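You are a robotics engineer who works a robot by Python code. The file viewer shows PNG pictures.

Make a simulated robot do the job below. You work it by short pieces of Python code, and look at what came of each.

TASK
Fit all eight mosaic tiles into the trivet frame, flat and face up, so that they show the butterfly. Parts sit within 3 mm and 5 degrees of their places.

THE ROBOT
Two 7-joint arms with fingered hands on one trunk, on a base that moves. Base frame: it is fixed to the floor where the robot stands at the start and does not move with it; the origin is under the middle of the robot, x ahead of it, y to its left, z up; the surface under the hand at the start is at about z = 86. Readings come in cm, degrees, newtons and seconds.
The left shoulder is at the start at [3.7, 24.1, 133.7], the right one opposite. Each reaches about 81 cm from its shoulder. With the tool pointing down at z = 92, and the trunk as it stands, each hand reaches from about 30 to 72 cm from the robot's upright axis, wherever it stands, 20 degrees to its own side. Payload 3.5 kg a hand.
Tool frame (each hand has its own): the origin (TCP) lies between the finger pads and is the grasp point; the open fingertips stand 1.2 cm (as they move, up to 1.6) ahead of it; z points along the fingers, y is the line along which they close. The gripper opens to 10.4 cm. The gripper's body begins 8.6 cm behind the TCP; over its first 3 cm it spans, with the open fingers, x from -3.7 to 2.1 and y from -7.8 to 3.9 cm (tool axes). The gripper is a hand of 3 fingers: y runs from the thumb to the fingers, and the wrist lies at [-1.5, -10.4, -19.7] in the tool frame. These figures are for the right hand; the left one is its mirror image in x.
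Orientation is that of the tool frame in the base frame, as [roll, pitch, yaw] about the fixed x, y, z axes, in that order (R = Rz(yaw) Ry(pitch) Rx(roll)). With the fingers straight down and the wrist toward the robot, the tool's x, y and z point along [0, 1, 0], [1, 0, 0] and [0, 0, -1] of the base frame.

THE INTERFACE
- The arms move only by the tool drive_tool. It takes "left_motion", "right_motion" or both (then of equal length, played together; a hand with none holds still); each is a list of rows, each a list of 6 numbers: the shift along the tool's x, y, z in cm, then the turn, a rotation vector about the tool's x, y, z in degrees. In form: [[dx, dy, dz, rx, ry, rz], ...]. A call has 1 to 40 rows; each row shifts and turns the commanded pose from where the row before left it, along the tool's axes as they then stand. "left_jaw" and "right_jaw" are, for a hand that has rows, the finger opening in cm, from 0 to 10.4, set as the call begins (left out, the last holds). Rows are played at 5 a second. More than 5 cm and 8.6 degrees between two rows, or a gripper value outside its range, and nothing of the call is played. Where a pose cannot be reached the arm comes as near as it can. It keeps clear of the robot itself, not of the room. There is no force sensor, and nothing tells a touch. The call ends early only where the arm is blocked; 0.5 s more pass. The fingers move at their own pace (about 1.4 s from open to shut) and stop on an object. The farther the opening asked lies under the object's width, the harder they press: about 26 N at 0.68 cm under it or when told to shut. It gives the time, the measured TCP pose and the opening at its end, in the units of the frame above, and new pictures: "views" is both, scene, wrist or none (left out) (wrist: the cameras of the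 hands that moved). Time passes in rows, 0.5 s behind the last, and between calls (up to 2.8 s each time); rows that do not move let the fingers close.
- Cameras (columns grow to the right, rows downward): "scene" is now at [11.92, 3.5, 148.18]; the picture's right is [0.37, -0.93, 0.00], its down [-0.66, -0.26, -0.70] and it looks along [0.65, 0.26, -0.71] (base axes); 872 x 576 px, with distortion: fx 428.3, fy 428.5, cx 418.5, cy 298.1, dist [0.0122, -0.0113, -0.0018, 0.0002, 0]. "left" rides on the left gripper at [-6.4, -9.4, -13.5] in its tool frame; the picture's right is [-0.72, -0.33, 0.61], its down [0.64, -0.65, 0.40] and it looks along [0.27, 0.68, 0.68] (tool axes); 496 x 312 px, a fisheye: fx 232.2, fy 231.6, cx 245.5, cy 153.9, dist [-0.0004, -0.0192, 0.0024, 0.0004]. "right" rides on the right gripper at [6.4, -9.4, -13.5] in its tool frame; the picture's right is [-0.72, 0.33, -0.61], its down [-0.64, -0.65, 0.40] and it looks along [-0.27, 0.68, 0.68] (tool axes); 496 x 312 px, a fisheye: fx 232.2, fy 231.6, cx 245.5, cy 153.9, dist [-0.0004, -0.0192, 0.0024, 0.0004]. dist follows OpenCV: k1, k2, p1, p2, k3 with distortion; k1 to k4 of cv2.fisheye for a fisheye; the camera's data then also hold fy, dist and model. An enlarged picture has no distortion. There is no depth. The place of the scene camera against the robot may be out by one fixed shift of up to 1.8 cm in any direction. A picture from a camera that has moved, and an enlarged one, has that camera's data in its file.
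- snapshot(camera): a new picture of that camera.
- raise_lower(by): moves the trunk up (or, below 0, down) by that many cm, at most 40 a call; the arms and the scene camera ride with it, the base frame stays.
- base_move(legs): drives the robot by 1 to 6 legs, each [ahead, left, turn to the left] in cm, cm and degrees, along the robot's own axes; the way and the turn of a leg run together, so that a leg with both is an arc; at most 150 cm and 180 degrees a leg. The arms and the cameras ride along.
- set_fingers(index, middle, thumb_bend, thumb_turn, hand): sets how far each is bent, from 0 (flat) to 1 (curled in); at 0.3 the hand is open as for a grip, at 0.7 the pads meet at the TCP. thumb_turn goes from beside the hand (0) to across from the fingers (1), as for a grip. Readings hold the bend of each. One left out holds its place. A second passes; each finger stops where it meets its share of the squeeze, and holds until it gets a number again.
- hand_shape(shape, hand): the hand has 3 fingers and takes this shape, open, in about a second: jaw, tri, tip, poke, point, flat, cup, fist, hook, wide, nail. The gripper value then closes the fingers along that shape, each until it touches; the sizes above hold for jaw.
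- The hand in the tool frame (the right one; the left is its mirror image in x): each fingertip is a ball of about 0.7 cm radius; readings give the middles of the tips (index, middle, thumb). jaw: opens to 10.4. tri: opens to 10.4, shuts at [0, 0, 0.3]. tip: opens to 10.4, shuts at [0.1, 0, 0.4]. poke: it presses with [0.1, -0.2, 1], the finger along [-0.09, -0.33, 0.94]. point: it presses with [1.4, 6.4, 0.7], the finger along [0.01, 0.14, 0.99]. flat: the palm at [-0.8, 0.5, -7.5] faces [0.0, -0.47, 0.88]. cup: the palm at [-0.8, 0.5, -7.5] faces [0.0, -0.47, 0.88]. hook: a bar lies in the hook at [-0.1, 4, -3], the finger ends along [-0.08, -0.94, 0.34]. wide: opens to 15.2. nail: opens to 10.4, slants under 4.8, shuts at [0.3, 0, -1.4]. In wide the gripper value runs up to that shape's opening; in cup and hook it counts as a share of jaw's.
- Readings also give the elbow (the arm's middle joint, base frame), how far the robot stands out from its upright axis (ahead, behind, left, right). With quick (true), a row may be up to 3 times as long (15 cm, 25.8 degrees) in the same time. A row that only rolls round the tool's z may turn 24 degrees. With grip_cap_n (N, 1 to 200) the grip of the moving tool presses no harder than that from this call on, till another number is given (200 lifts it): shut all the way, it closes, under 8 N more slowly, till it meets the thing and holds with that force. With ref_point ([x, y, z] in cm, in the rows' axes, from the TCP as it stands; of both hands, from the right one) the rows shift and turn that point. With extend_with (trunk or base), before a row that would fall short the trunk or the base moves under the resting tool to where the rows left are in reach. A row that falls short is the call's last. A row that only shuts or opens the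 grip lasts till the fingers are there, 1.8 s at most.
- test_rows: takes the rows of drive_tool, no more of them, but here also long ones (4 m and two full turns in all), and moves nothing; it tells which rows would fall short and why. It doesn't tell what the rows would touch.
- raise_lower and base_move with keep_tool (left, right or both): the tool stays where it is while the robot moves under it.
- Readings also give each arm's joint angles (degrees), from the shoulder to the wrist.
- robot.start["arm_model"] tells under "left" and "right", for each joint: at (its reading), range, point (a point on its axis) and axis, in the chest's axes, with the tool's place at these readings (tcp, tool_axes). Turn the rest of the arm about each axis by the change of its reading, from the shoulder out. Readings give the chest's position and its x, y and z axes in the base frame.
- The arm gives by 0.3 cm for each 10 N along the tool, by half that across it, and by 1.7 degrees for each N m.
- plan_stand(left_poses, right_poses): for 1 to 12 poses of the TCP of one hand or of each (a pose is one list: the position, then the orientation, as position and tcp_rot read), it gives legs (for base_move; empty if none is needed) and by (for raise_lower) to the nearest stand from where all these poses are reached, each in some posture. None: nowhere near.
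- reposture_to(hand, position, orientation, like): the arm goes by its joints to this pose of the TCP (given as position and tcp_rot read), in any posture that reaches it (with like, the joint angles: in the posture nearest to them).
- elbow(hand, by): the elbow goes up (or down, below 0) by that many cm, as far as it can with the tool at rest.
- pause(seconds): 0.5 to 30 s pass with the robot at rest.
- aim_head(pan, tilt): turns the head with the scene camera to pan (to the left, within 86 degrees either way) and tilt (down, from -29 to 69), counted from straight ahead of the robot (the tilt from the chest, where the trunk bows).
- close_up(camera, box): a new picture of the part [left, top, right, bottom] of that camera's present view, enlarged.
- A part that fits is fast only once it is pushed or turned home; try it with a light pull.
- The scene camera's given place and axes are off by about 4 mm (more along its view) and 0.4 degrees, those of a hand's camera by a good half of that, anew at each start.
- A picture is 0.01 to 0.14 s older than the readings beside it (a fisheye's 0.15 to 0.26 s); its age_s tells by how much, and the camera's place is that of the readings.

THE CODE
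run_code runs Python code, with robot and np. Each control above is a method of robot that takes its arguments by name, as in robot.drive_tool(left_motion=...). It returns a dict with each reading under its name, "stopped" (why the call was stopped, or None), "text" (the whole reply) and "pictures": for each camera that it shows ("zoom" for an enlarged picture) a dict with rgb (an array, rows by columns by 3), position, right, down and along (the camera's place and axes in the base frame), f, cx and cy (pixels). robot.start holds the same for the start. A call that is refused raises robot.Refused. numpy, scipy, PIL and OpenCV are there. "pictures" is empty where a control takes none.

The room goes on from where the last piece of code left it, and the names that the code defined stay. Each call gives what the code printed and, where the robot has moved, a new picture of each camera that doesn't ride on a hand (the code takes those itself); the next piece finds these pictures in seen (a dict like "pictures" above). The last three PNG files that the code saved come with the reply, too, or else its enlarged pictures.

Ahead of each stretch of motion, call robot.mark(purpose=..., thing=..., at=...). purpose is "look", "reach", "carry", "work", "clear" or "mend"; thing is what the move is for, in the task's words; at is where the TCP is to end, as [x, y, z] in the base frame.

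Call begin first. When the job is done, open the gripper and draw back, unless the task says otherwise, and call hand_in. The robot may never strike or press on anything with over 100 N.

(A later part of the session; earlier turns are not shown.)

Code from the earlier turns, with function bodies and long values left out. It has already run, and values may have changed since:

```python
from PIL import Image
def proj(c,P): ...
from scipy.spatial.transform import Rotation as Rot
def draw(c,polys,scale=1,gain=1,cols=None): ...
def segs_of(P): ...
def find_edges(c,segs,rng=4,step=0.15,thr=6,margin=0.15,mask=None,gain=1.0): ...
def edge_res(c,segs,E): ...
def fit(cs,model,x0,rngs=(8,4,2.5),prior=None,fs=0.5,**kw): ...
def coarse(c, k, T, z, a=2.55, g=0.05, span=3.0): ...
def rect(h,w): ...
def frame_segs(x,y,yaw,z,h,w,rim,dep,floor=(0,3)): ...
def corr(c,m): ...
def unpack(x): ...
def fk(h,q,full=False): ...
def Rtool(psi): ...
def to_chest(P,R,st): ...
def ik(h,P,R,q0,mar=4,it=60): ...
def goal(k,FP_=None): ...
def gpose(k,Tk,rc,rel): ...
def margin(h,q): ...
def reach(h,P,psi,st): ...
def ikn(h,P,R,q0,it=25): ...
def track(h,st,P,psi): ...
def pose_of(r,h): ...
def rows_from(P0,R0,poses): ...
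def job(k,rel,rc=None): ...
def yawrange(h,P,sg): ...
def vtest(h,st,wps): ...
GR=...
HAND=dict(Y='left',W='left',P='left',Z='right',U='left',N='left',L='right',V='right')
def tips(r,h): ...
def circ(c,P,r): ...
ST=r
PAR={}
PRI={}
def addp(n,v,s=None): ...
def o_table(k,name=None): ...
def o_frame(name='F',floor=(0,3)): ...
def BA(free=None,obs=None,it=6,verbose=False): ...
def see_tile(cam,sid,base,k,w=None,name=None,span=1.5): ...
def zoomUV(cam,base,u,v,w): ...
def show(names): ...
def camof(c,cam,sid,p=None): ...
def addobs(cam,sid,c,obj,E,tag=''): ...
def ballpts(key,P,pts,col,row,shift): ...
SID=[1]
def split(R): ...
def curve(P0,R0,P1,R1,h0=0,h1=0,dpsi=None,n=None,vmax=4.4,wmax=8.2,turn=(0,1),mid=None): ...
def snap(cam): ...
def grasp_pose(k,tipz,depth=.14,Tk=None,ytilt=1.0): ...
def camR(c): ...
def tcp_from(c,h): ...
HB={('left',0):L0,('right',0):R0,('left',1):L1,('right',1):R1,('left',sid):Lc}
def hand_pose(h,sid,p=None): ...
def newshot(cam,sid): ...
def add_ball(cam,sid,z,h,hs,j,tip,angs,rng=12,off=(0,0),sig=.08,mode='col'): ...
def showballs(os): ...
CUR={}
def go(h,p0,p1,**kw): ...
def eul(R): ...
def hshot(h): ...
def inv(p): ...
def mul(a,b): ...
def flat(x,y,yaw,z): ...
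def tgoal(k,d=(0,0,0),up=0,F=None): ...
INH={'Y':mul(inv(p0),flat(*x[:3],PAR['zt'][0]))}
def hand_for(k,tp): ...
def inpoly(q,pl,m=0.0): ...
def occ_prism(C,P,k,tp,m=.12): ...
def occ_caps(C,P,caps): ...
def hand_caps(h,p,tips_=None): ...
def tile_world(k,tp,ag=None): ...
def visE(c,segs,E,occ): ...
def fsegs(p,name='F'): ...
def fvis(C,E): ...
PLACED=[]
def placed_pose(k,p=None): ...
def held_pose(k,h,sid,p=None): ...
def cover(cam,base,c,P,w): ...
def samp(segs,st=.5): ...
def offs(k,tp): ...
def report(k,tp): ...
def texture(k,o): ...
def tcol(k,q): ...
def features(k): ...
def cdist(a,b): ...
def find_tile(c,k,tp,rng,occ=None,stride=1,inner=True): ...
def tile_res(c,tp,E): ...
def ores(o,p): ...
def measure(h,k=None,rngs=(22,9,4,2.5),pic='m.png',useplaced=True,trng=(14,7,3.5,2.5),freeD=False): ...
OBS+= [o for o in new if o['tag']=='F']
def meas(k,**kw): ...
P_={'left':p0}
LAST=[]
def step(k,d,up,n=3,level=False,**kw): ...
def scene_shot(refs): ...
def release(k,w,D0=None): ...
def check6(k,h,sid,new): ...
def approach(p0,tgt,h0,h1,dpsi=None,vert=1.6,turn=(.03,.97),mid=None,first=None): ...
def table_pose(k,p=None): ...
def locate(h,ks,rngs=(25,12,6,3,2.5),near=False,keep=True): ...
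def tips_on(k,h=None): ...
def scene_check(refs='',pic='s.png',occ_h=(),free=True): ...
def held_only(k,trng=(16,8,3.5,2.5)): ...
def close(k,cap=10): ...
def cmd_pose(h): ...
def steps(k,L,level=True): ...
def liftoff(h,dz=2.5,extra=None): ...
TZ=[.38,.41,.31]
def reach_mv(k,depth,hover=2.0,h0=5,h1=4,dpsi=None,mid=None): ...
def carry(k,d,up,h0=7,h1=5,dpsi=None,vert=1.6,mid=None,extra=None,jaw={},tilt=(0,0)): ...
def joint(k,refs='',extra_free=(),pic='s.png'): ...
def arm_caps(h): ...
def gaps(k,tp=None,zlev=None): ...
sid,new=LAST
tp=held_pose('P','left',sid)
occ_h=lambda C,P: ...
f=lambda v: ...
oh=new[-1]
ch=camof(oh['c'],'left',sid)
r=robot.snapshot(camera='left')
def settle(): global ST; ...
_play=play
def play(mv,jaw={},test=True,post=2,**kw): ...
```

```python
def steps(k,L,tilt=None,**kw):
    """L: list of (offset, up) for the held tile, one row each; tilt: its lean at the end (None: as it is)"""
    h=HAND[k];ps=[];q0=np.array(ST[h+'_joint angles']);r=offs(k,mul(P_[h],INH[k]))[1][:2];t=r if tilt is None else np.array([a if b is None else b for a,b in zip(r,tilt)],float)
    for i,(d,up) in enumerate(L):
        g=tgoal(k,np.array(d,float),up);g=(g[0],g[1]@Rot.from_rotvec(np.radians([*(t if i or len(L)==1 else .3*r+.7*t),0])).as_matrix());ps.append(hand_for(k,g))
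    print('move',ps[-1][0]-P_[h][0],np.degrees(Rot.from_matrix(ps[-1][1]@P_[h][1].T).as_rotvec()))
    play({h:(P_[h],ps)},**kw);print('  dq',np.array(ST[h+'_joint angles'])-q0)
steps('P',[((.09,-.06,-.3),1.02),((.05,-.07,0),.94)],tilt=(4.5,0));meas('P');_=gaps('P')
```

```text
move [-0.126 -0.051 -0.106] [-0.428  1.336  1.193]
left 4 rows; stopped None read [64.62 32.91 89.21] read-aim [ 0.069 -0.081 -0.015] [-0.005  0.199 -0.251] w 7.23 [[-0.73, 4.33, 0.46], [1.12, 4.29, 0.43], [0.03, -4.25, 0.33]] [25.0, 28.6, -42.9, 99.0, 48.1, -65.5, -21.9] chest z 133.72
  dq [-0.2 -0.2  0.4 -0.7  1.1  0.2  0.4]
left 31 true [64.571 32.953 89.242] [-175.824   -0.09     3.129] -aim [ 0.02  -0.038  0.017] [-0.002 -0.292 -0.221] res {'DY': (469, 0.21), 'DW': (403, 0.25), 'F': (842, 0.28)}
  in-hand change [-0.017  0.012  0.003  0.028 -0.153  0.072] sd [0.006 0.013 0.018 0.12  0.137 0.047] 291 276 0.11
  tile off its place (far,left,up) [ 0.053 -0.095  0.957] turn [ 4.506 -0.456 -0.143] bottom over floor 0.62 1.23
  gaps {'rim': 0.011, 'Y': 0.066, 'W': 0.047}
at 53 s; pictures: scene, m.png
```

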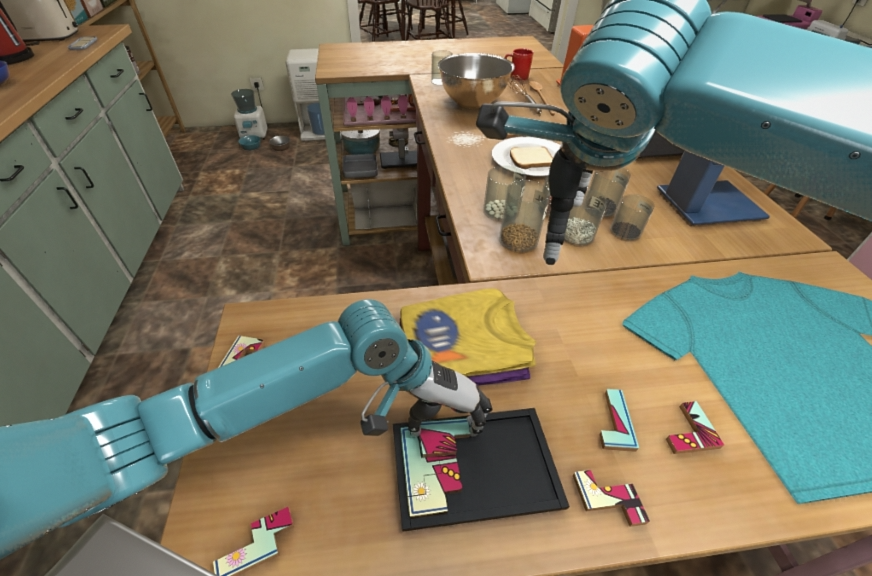

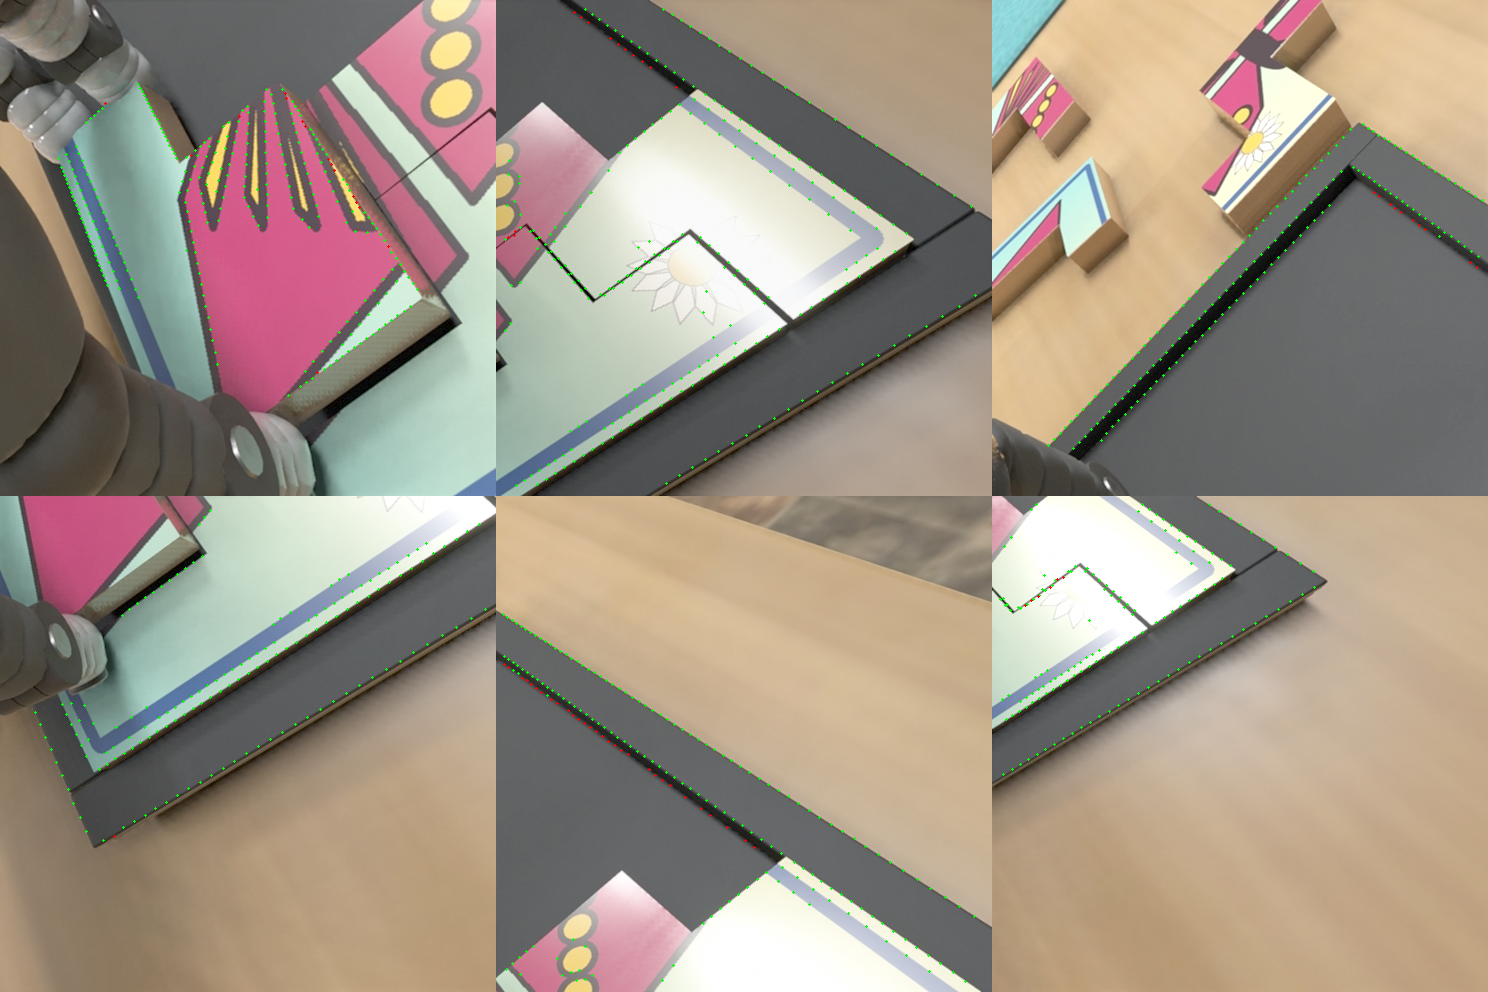

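```python
steps('P',[((.025,-.05,0),.86),((.025,-.03,0),.79)]);meas('P');_=gaps('P')
```

```text
move [-0.031  0.065 -0.167] [-0.    -0.006  0.143]
left 4 rows; stopped None read [64.6  33.04 89.23] read-aim [0.06  0.022 0.155] [-0.111  0.59   0.328] w 7.14 [[-0.61, 4.13, 0.39], [1.11, 4.15, 0.36], [-0.1, -4.23, 0.3]] [24.6, 28.7, -42.7, 99.1, 47.8, -65.1, -21.6] chest z 133.76
  dq [-0.4  0.1  0.2  0.1 -0.3  0.4  0.3]
left 32 true [64.63  33.026 89.028] [-176.158    1.753    3.469] -aim [ 0.09   0.008 -0.047] [-0.441  1.826  0.202] res {'DY': (299, 0.71), 'DW': (289, 0.76), 'F': (452, 0.8)}
  in-hand change [-0.041 -0.023 -0.002 -0.202  0.366  1.163] sd [0.006 0.014 0.019 0.133 0.147 0.05 ] 286 268 0.24
  tile off its place (far,left,up) [ 0.071 -0.054  0.764] turn [4.001 1.725 1.308] bottom over floor 0.4 1.07
  gaps {'rim': -0.044, 'Y': -0.03, 'W': 0.031}
at 54 s; pictures: scene, m.png
```

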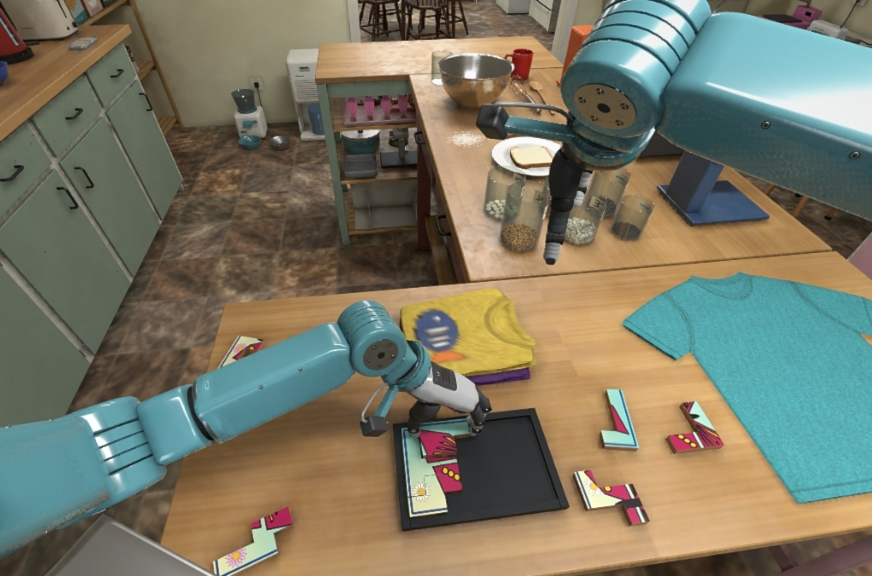

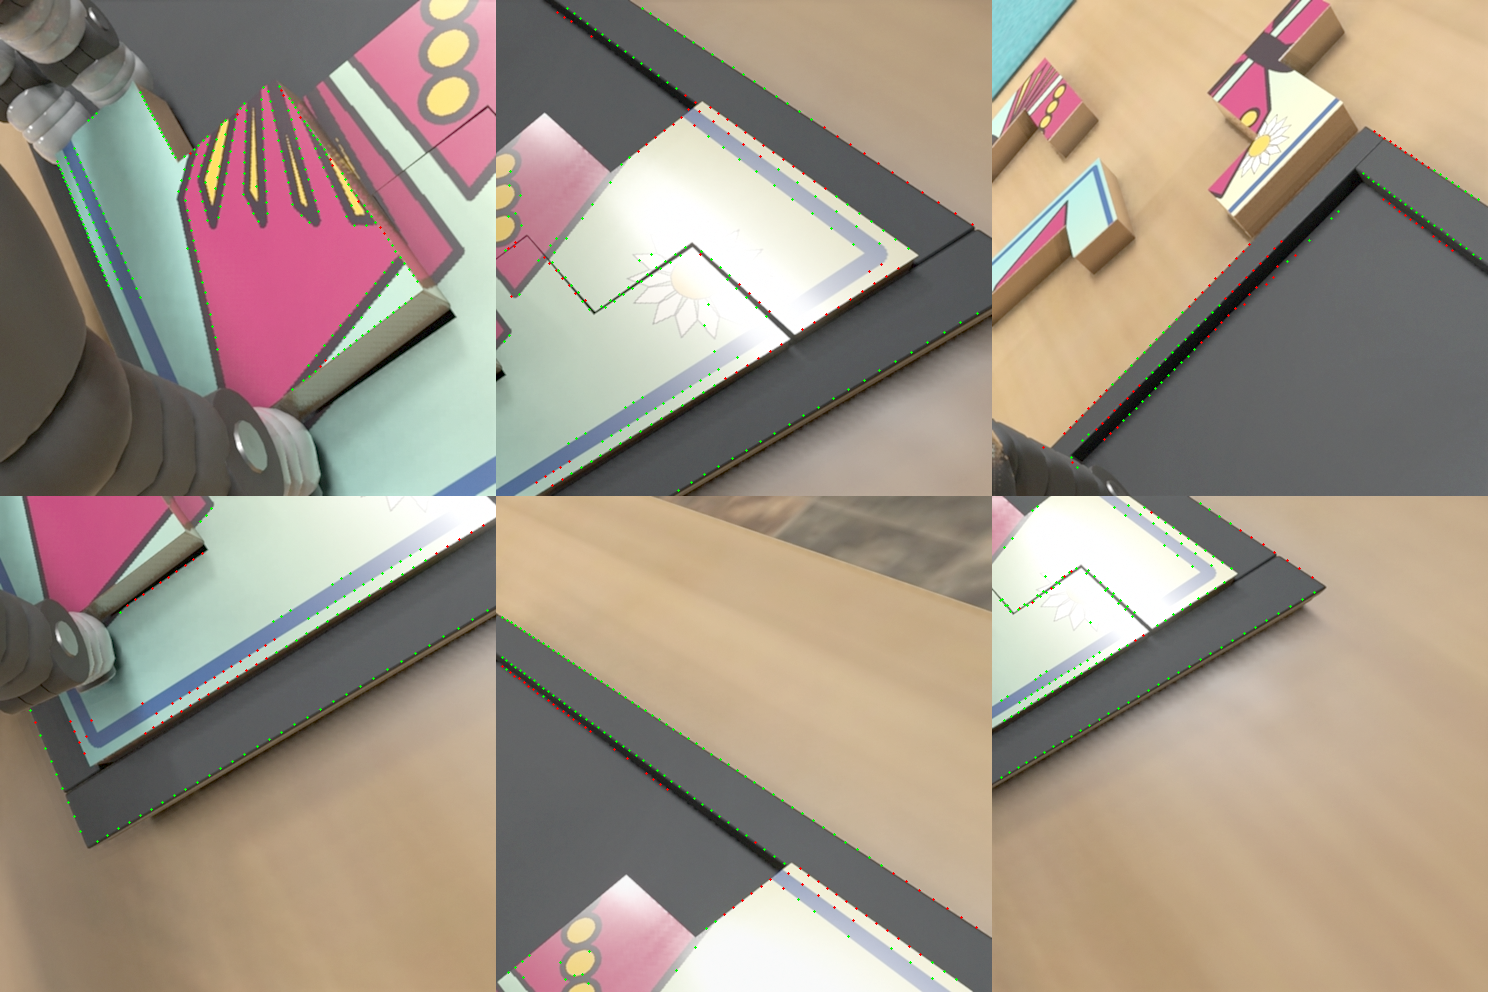

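```python
SID[0]+=1;P_['left']=CUR['left']
def measure2(k,rngs=(14,8,4,2.5)):
    """frame alone first, then the laid tiles free"""
    h=HAND[k];sid,p,new=measure(h,k,rngs=(14,7,4,2.5),useplaced=False);P_[h]=p;CUR[h]=p;SID[0]+=1
    sid,p,new=measure(h,k,rngs=(3,8,5,2.5),freeD=True);P_[h]=p;LAST[:]=[sid,new];print({kk:PAR['D'+kk] for kk in PLACED})
measure2('P');so=joint('P','ZLV',extra_free=['F']);print(PAR['F']);_=gaps('P')
```

```text
left 33 true [64.516 33.014 89.138] [-175.968    0.425    3.561] -aim [-0.024 -0.004  0.063] [-0.174  0.512  0.289] res {'F': (489, 0.2)}
  in-hand change [-0.004  0.013  0.008  0.012 -0.055  0.004] sd [0.006 0.014 0.019 0.136 0.148 0.05 ] 285 271 0.1
  tile off its place (far,left,up) [-0.048 -0.047  0.865] turn [4.179 0.344 1.447] bottom over floor 0.55 1.11
left 34 true [64.512 33.017 89.138] [-176.023    0.381    3.577] -aim [-0.004  0.003 -0.   ] [-0.052 -0.048  0.017] res {'DY': (328, 0.18), 'DW': (297, 0.15), 'F': (575, 0.24)}
  in-hand change [ 0.006 -0.017 -0.01  -0.039  0.029 -0.011] sd [0.006 0.014 0.019 0.136 0.149 0.051] 287 272 0.12
  tile off its place (far,left,up) [-0.046 -0.06   0.852] turn [4.084 0.33  1.456] bottom over floor 0.54 1.09
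{'Y': array([-0.033,  0.061, -0.553]), 'W': array([-0.025,  0.094,  0.373])}
scene res before {'HP34': 0.6, 'DY': 0.22, 'DW': 0.2, 'F': 0.27}
scene {'HP34': (471, 0.15), 'DY': (288, 0.18), 'DW': (492, 0.16), 'F': (458, 0.2)}
left {'HP34': (287, 0.15), 'DY': (328, 0.2), 'DW': (297, 0.19), 'F': (575, 0.24)}
{'Y': array([-0.034,  0.06 , -0.552]), 'W': array([-0.03 ,  0.091,  0.348])} [12.603 20.092  1.127  0.57 ] [0.007 0.   ]
  tile off its place (far,left,up) [-0.058 -0.039  0.898] turn [4.304 0.477 1.48 ] bottom over floor 0.56 1.16
[59.952 29.014  3.916 87.601]
  gaps {'rim': 0.042, 'Y': -0.027, 'W': 0.018}
at 54 s; pictures: m.png, s.png
```

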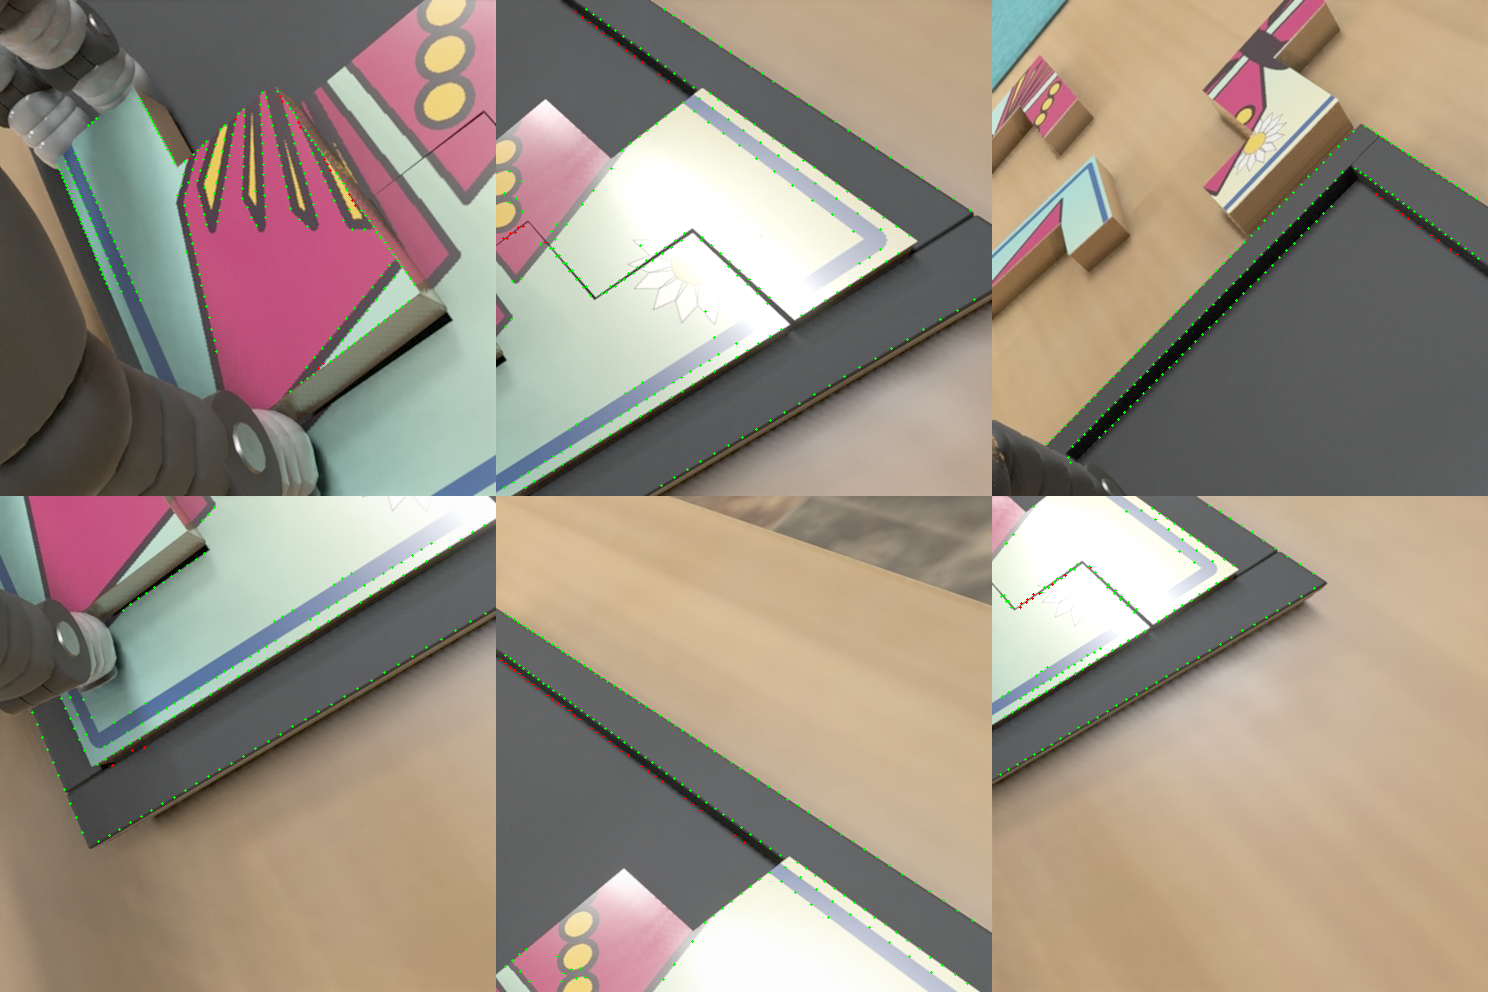

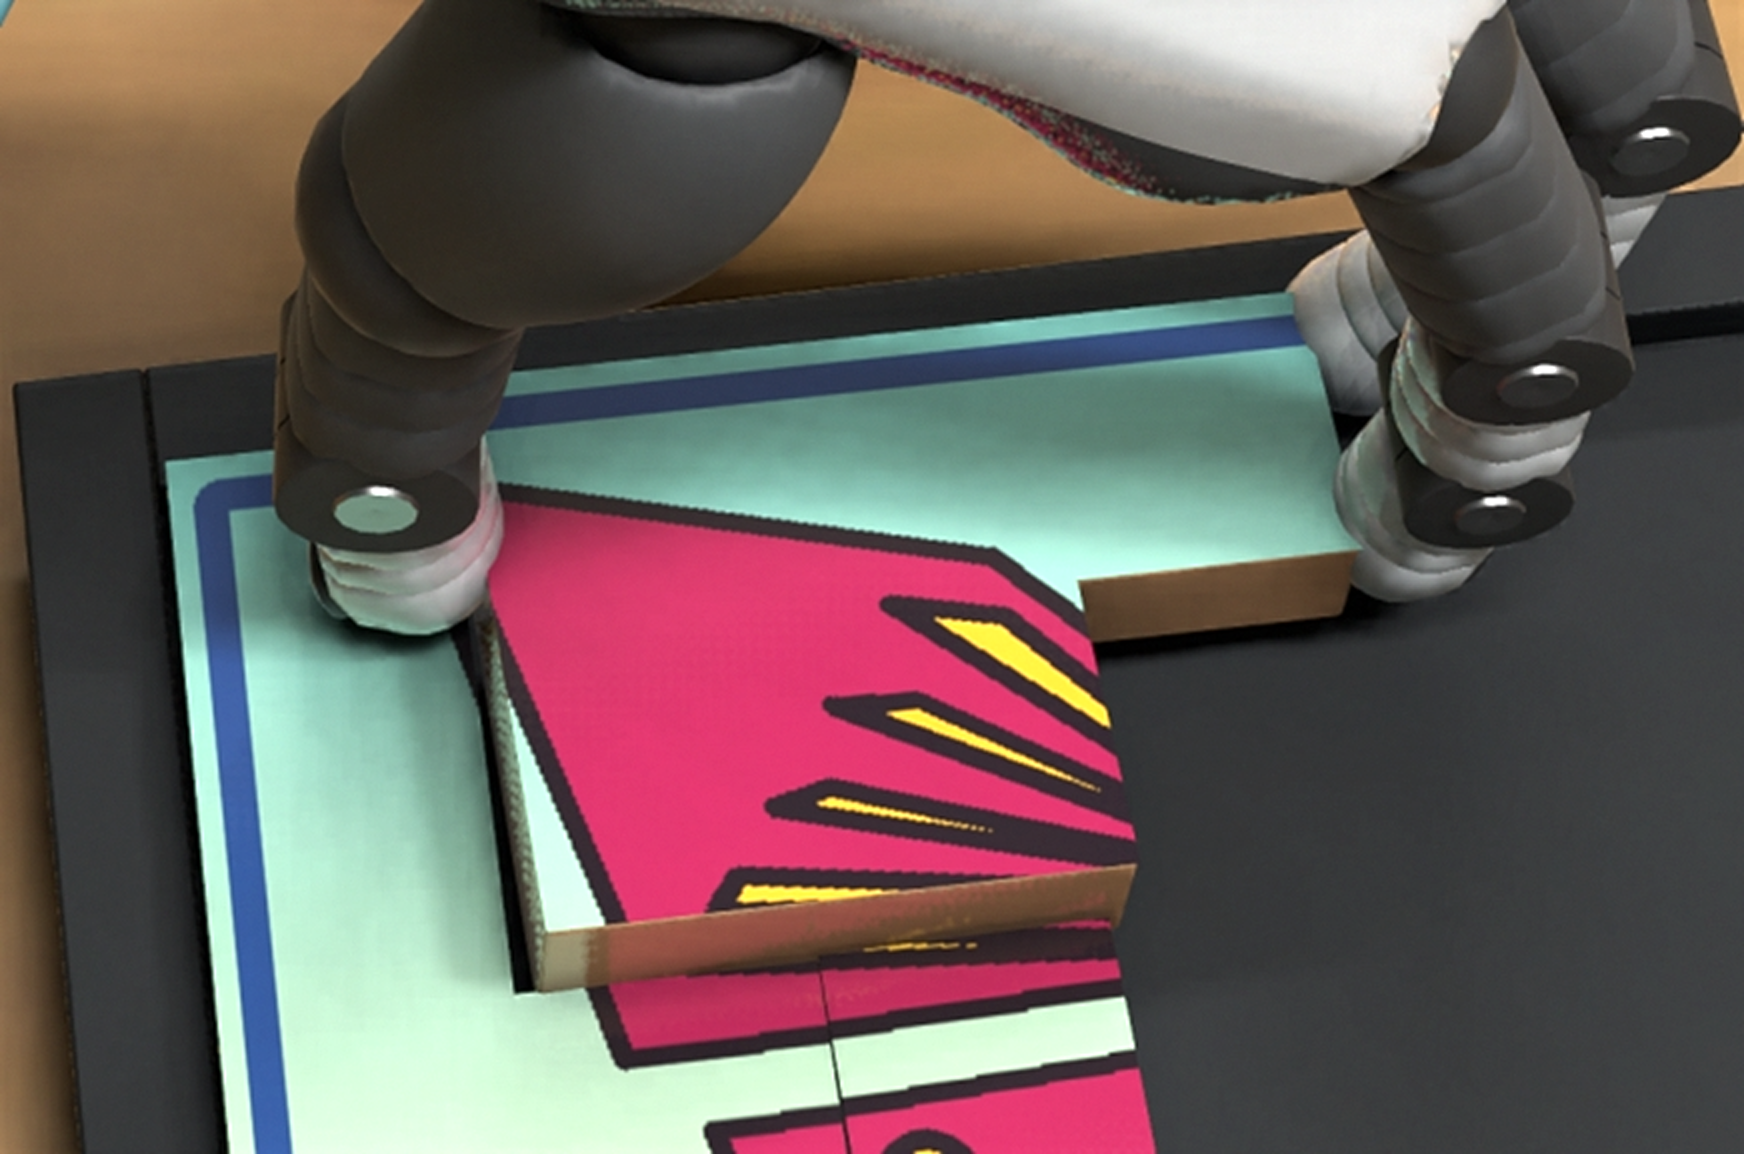

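```python
def meas(k,**kw):
    h=HAND[k]
    for kk in PLACED:PRI['D'+kk]=(PAR['D'+kk].copy(),np.array([.06,.06,.5]))
    sid,p,new=measure(h,k,freeD=True,rngs=(16,8,5,2.5),**kw);P_[h]=p;LAST[:]=[sid,new]
    for kk in PLACED:del PRI['D'+kk]
    print('  ',{kk:PAR['D'+kk] for kk in PLACED});gaps(k)
steps('P',[((0,-.03,.4),.86)],tilt=(4.3,0));meas('P')
```

```text
move [ 0.048 -0.004 -0.031] [ 0.026 -0.421 -1.097]
left 3 rows; stopped None read [64.65 33.   89.1 ] read-aim [ 0.112 -0.016 -0.033] [ 0.102 -0.223 -0.227] w 6.9 [[-0.61, 4.13, 0.39], [1.2, 4.18, 0.37], [-0.1, -4.23, 0.3]] [24.9, 28.8, -43.1, 99.1, 47.9, -64.9, -22.8] chest z 133.76
  dq [ 0.3  0.1 -0.4  0.   0.1  0.2 -1.2]
left 35 true [64.55  33.04  89.103] [-176.283   -0.249    2.617] -aim [ 0.012  0.025 -0.03 ] [-0.283 -0.189  0.089] res {'DY': (421, 0.19), 'DW': (387, 0.21), 'F': (861, 0.29)}
  in-hand change [-0.005  0.003 -0.016 -0.184 -0.324  0.173] sd [0.006 0.013 0.019 0.128 0.145 0.049] 286 268 0.15
  tile off its place (far,left,up) [ 0.008 -0.004  0.809] turn [ 3.821 -0.48   0.656] bottom over floor 0.53 1.04
   {'Y': array([-0.033,  0.065, -0.483]), 'W': array([-0.025,  0.093,  0.364])}
  gaps {'rim': 0.013, 'Y': 0.012, 'W': 0.109}
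at 55 s; pictures: scene, m.png
```

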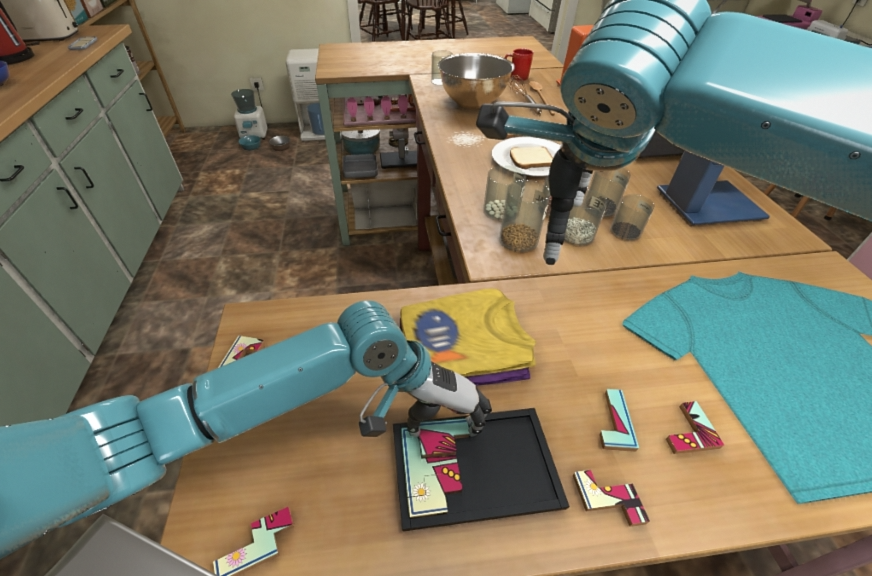

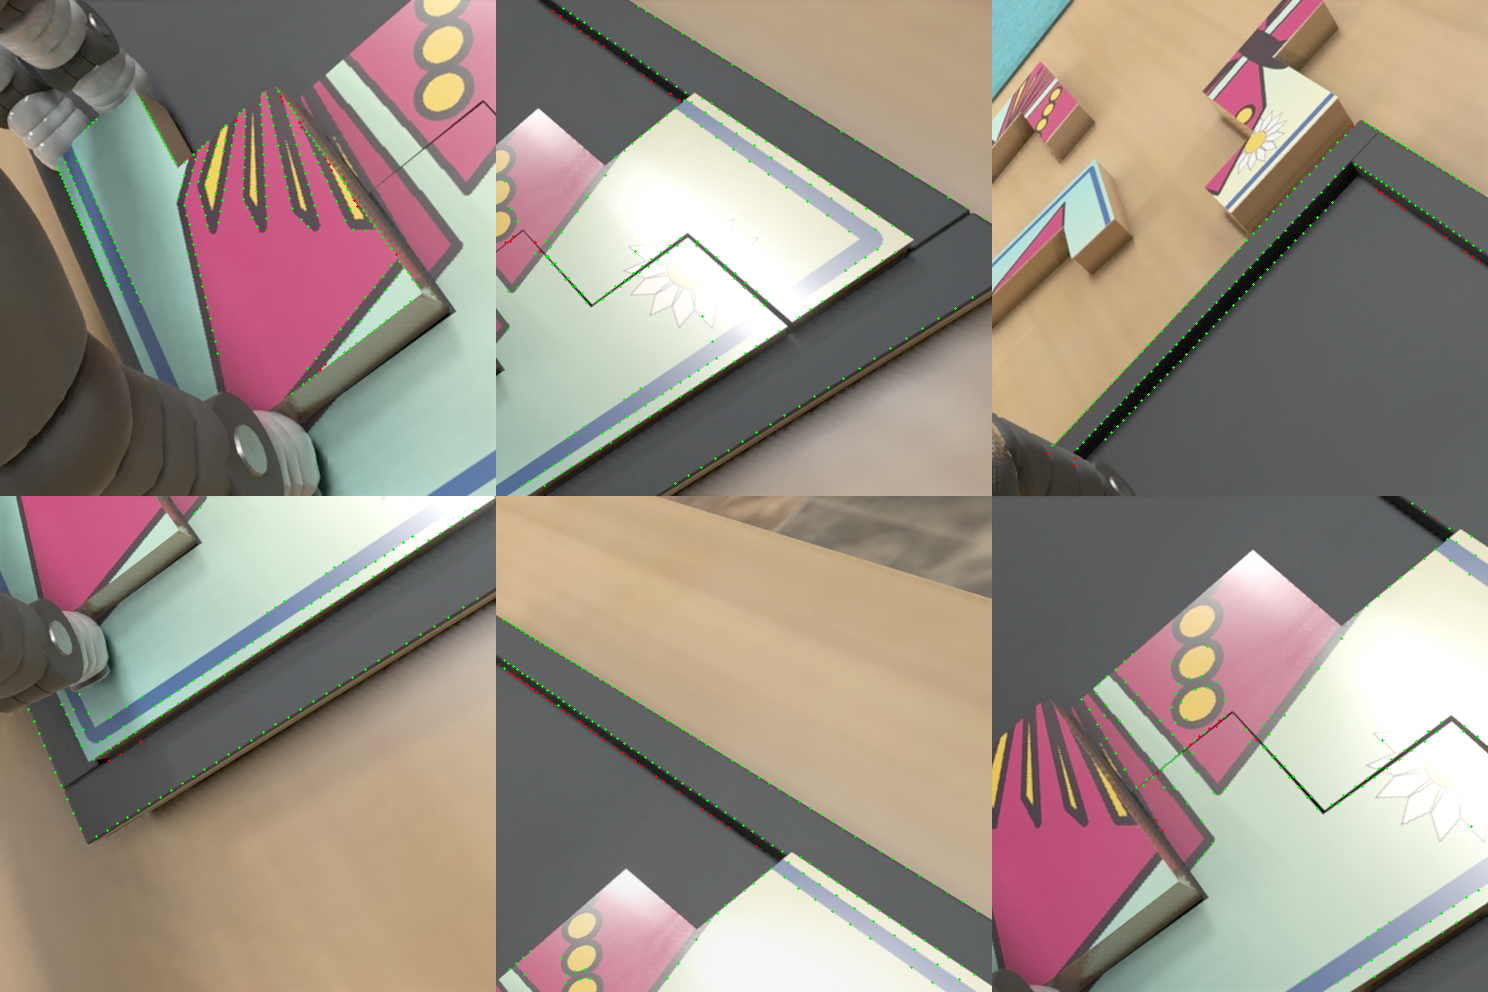

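```python
def release(k,w,D0=None):
    h=HAND[k];robot.mark(purpose='clear',thing='mosaic tile '+k,at=(P_[h][0]+[0,0,3]).round(1).tolist())
    d,r=offs(k,mul(P_[h],INH[k]))
    play({h:(P_[h],[P_[h]])},jaw={h:w},test=False,post=1)
    addp('D'+k,[d[0],d[1],r[2]] if D0 is None else D0);PLACED.append(k)
    for kk in PLACED[:-1]:PRI['D'+kk]=(PAR['D'+kk].copy(),np.array([.06,.06,.5]))
    sid,p,new=measure(h,None,freeD=True,rngs=(12,9,6,3));P_[h]=p;LAST[:]=[sid,new]
    for kk in PLACED[:-1]:del PRI['D'+kk]
    print({kk:PAR['D'+kk] for kk in PLACED});check6(k,h,sid,new)
    S=snap('scene');z=zoomUV('scene',S,480,468,195);Image.fromarray(z['rgb']).save('s.png')
release('P',8.3)
```

```text
left 2 rows; stopped None read [64.7  33.16 89.06] read-aim [ 0.15   0.12  -0.043] [ 0.576  0.173 -0.415] w 8.46 [[-0.56, 4.94, 0.52], [1.08, 4.96, 0.4], [0.01, -4.93, 0.31]] [24.9, 28.7, -43.2, 98.9, 47.9, -65.1, -22.8] chest z 133.75
left 36 true [64.528 33.011 88.979] [-175.627   -0.268    2.262] -aim [-0.021 -0.029 -0.125] [ 0.656  0.009 -0.352] res {'DY': (345, 0.16), 'DW': (261, 0.16), 'F': (505, 0.15), 'DP': (210, 0.12)}
{'Y': array([-0.027,  0.053,  0.012]), 'W': array([-0.026,  0.047,  0.389]), 'P': array([0.047, 0.099, 0.212])}
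  free fit P 210 0.09
  tile off its place (far,left,up) [ 0.048  0.098 -0.002] turn [ 0.016 -0.053  0.22 ] bottom over floor -0.01 0.0
at 57 s; pictures: scene, m.png, s.png
```

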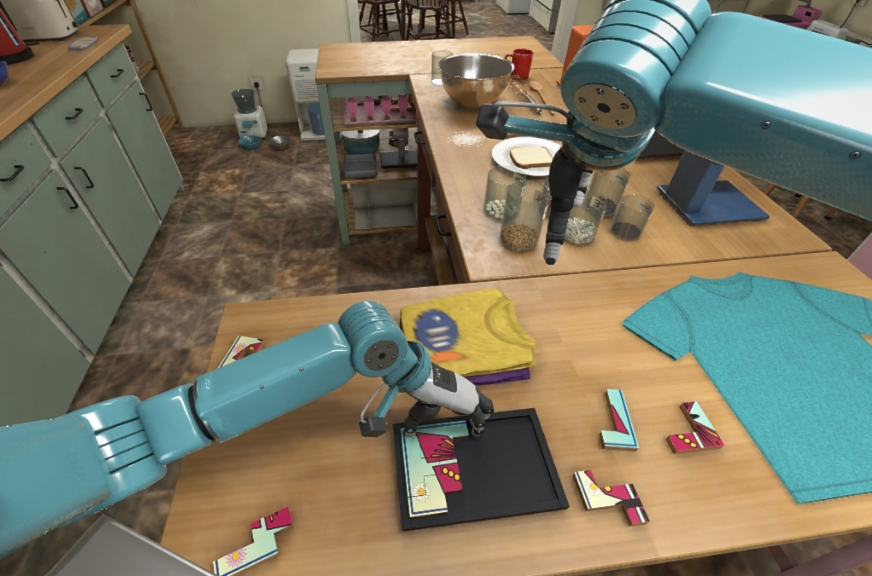

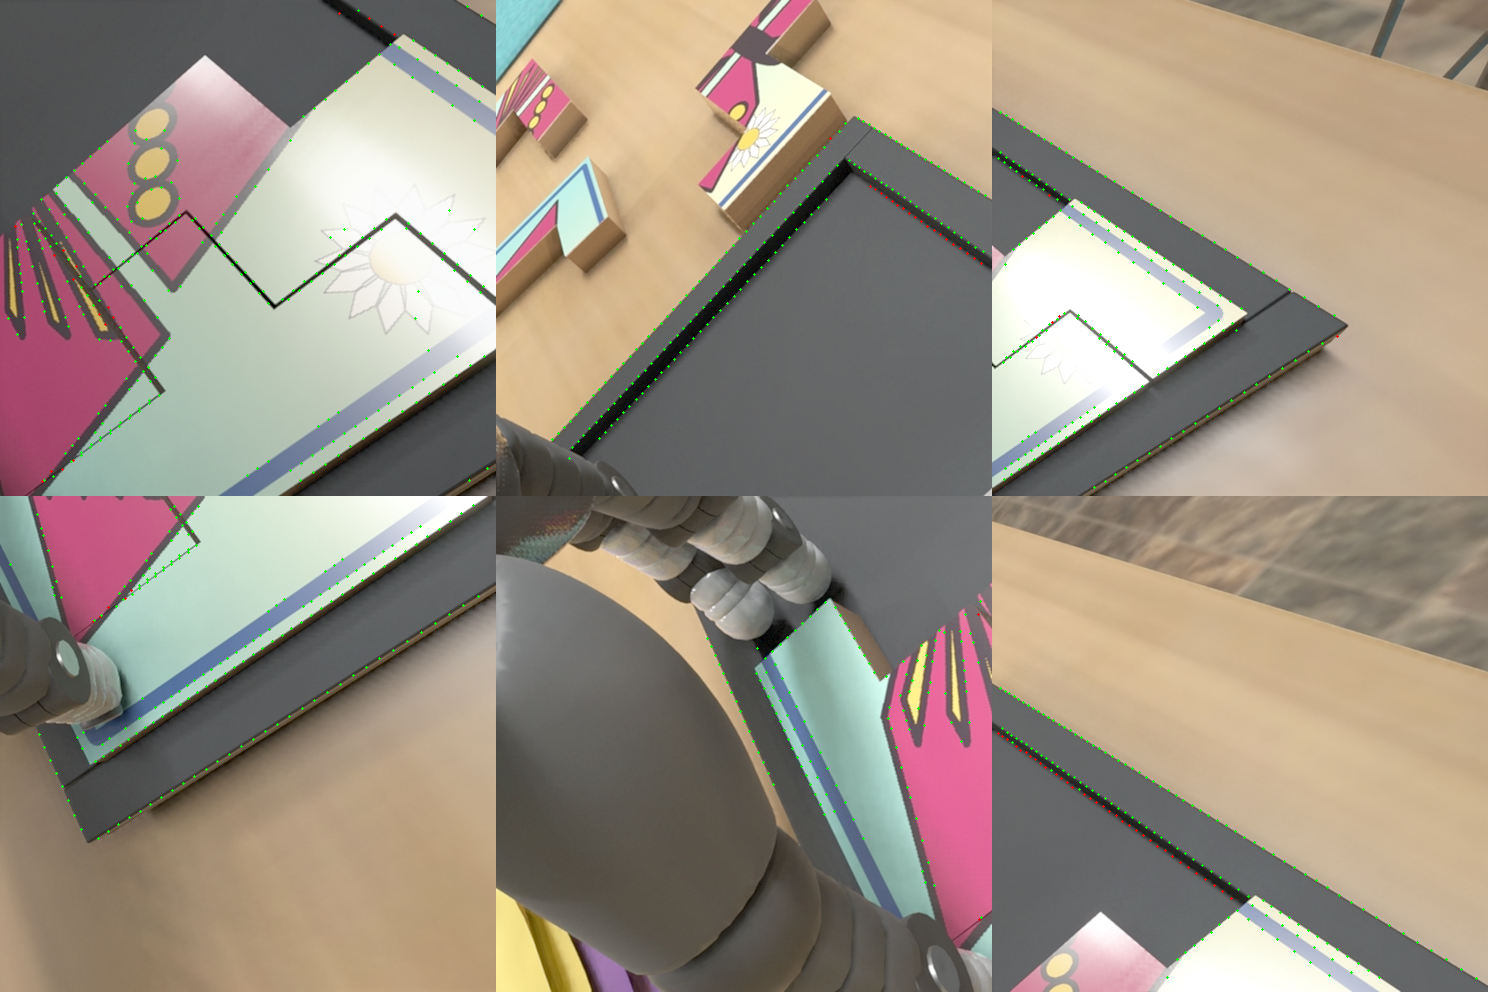

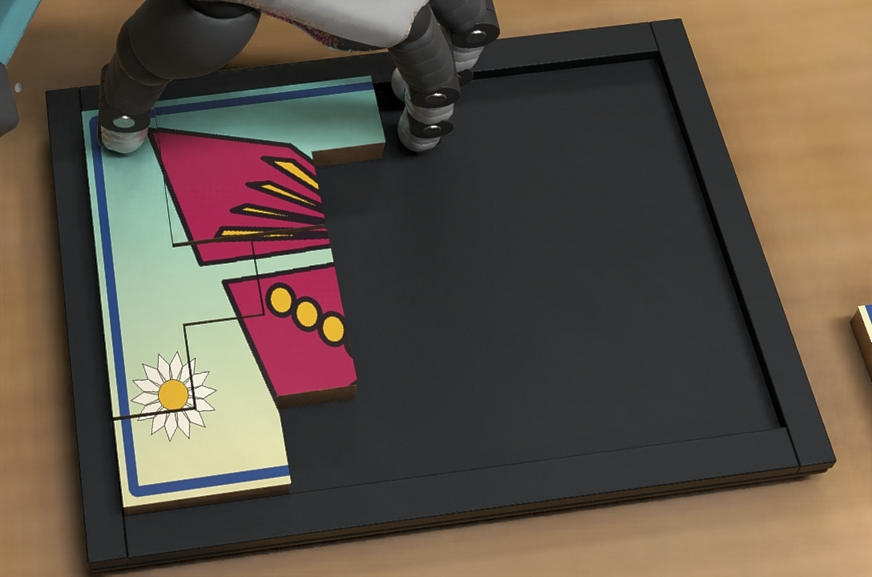

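```python
def liftoff(h,dz=2.5,extra=None):
    p=P_[h];play({h:(p,[(p[0]+[0,0,dz*.35],p[1]),(p[0]+[0,0,dz],p[1])]),**(extra or {})},post=0);P_[h]=CUR[h]
liftoff('left')
def testjob(k,rc=None,pre=[]):
    h=HAND[k];keep=GR[k]
    if rc:GR[k]=rc
    G=grasp_pose(k,TZ,.1);GR[k]=keep;ih=mul(inv(G),table_pose(k));E=mul(tgoal(k,up=.3),inv(ih));u=np.array([0,0,4.]);c=cmd_pose(h)[0]
    ps=pre+[(G[0]+u,G[1]),G,(G[0]+u,G[1]),(E[0]+u,E[1]),E]
    t=robot.test_rows(**{h+'_motion':rows_from(*c,ps)})['text'].split('\n')[0];print(k,rc,G[0],t)
GR['Z']=((3.5,3.62),0);GR['U']=((4.0,6.6),0);GR['N']=((2.45,7.0),-90);GR['L']=((.5,5.55),0);GR['V']=((2.5,5.3),0)
for k in 'UNZLV':testjob(k)
testjob('U',((4.0,4.6),0))
```

```text
left 2 rows; stopped None read [64.76 33.05 91.56] read-aim [0.232 0.039 0.081] [-0.075  0.065 -0.062] w 8.43 [[-0.56, 4.94, 0.52], [1.12, 4.87, 0.4], [0.01, -4.93, 0.31]] [26.4, 29.7, -42.4, 102.7, 48.7, -68.7, -20.4] chest z 133.75
U None [79.111 67.814 87.398] every row is in reach
N None [51.955 57.278 87.398] every row is in reach
Z None [54.207 11.177 87.398] every row is in reach
L None [67.125  4.933 87.398] every row is in reach
V None [62.15  -4.438 87.398] every row is in reach
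U ((4.0, 4.6), 0) [83.952 66.562 87.398] left hand would fall short: row 2 (row 2: the arm is stretched; short by 3.2 cm and 0.0 degrees; another posture of the arm reaches the last pose; with extend_with the robot looks for a place from which the rows are in reach)
at 57 s; pictures: scene
```

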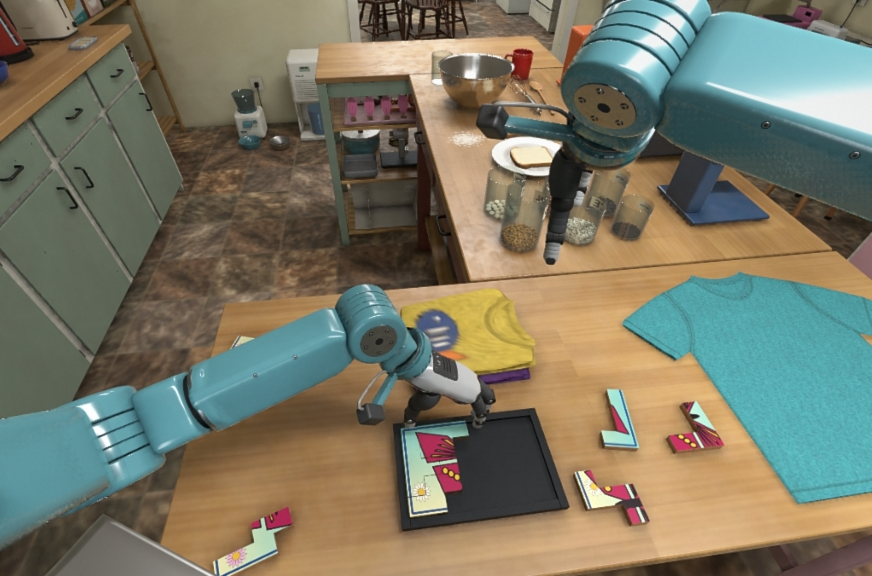

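```python
GU,mvL=reach_mv('U',.1,hover=2.2,h0=5,h1=4);GZ,mvR=reach_mv('Z',.0,hover=2.2,h0=0,h1=8)
robot.mark(purpose='reach',thing='mosaic tile Z (right hand) and mosaic tile U (left hand)',at=GZ[0].round(1).tolist())
if play({**mvL,**mvR},jaw={'left':6.0,'right':8.5}):
    sid,p0,new=locate('right','ZLV');tips_on('Z');ZH=(sid,new)
```

```text
U [79.111 67.814 87.398] [179.281  -1.023 -14.492] 13 [93.1, 94.2, 94.6, 94.8, 94.8, 94.7, 94.4, 93.9, 93.2, 92.2, 91.2, 90.2, 89.6]
Z [54.207 11.177 87.498] [179.483   1.023   3.62 ] 12 [118.2, 115.6, 112.6, 109.4, 106.2, 102.8, 99.3, 95.6, 92.8, 91.3, 90.3, 89.7]
left 15 rows; stopped None read [79.   67.81 89.61] read-aim [-0.111 -0.004  0.012] [-0.266  0.093 -0.213] w 5.96 [[-0.58, 3.62, 0.35], [1.14, 3.71, 0.41], [0.02, -3.84, 0.29]] [28.1, 53.2, -22.7, 50.1, 97.3, -83.5, -107.7] chest z 133.78
right 15 rows; stopped None read [54.19 11.18 89.61] read-aim [-0.017  0.003 -0.088] [-0.081 -0.028  0.082] w 8.46 [[0.62, 4.96, 0.48], [-1.08, 4.92, 0.44], [-0.05, -5.02, 0.29]] [70.0, 16.0, -110.5, 94.5, 46.4, -100.3, 151.0] chest z 133.78
right 38 true [54.125 11.255 89.735] [179.389   1.168   3.71 ] sd [0.007 0.006 0.005 0.015 0.017 0.01 ] -aim [-0.082  0.078  0.037] [-0.103  0.138  0.092] [('Z', 362, 351, 0.08), ('L', 418, 401, 0.11), ('V', 473, 464, 0.18)]
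  tips (row, col, over the top): [[1.55, 3.4, 2.15], [1.56, 4.08, 2.22], [5.54, 3.67, 2.25]]
at 61 s; pictures: scene, l.png
```

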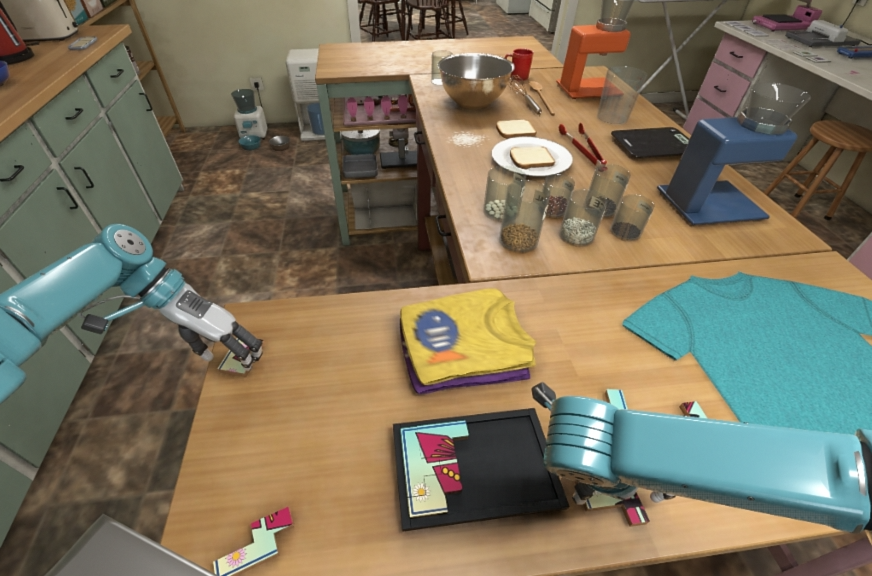

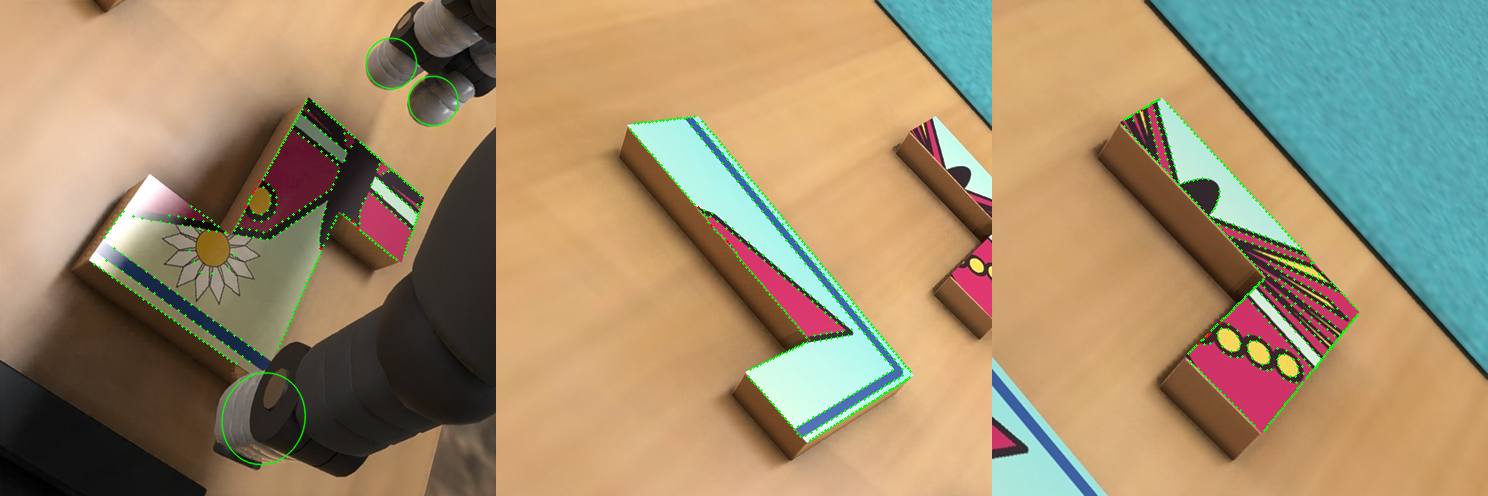

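```python
sid,new=ZH;Rc=HB['right',sid];tr=np.array(ST['right_fingertips']);Ph,Rh=hand_pose('right',sid);c0=camof(Rc,'right',sid)
za=zoomUV('right',Rc,*proj(c0,Ph+Rh@tr[:2].mean(0)),83);zb=zoomUV('right',Rc,*proj(c0,Ph+Rh@tr[2]),83)
n0=len(OBS)
add_ball('right',sid,za,'right',sid,1,tr[1],(40,180));add_ball('right',sid,za,'right',sid,0,tr[0],(70,190));add_ball('right',sid,zb,'right',sid,2,tr[2],(160,230),rng=14)
os=[o for o in OBS if o['cam']=='right' and o['tag']!='F']+new
print(PAR['Mright']);d=BA(['Mright']+[n for n in PAR if n.startswith('Sright')],os+[o for o in OBS if o['tag']=='ball' and o['h']=='right' and o['cam']=='scene']);print(PAR['Mright'],d['Mright'])
P_['right']=hand_pose('right',sid);print(P_['right'][0],ST['right_position'],cmd_pose('right')[0][0]);tips_on('Z');showballs(OBS[n0:])
Ft=flat(*PAR['F']);G=grasp_pose('Z',TZ,0.02);th=G[0]+G[1]@[0,-4.8,.3];print('thumb centre from frame outside',-((th-Ft[0])@Ft[1])[1]-20.09/2-1.15,((th-Ft[0])@Ft[1]))
SC=scene_check('')
```

```text
[-0.291 -0.025 -0.102 -0.038 -0.027  0.001]
[-0.216  0.015 -0.001  0.003 -0.161 -0.198] [0.04  0.045 0.08  0.119 0.111 0.116]
[54.202 11.325 89.787] [54.19, 11.18, 89.61] [54.193 11.175 89.724]
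  tips (row, col, over the top): [[1.57, 3.38, 2.21], [1.59, 4.06, 2.28], [5.57, 3.63, 2.29]]
thumb centre from frame outside 1.41170605571743 [ -6.931 -12.607  -0.466]
frame [59.952 29.014  3.916 87.601] was [59.952 29.014  3.916 87.601]
  Y [-0.031  0.102  0.012] was [-0.027  0.053  0.012] 0.17
  W [-0.035  0.093  0.352] was [-0.026  0.047  0.389] 0.19
  P [0.045 0.148 0.198] was [0.047 0.099 0.212] 0.18
at 61 s; pictures: scene, a.png, s.png
```

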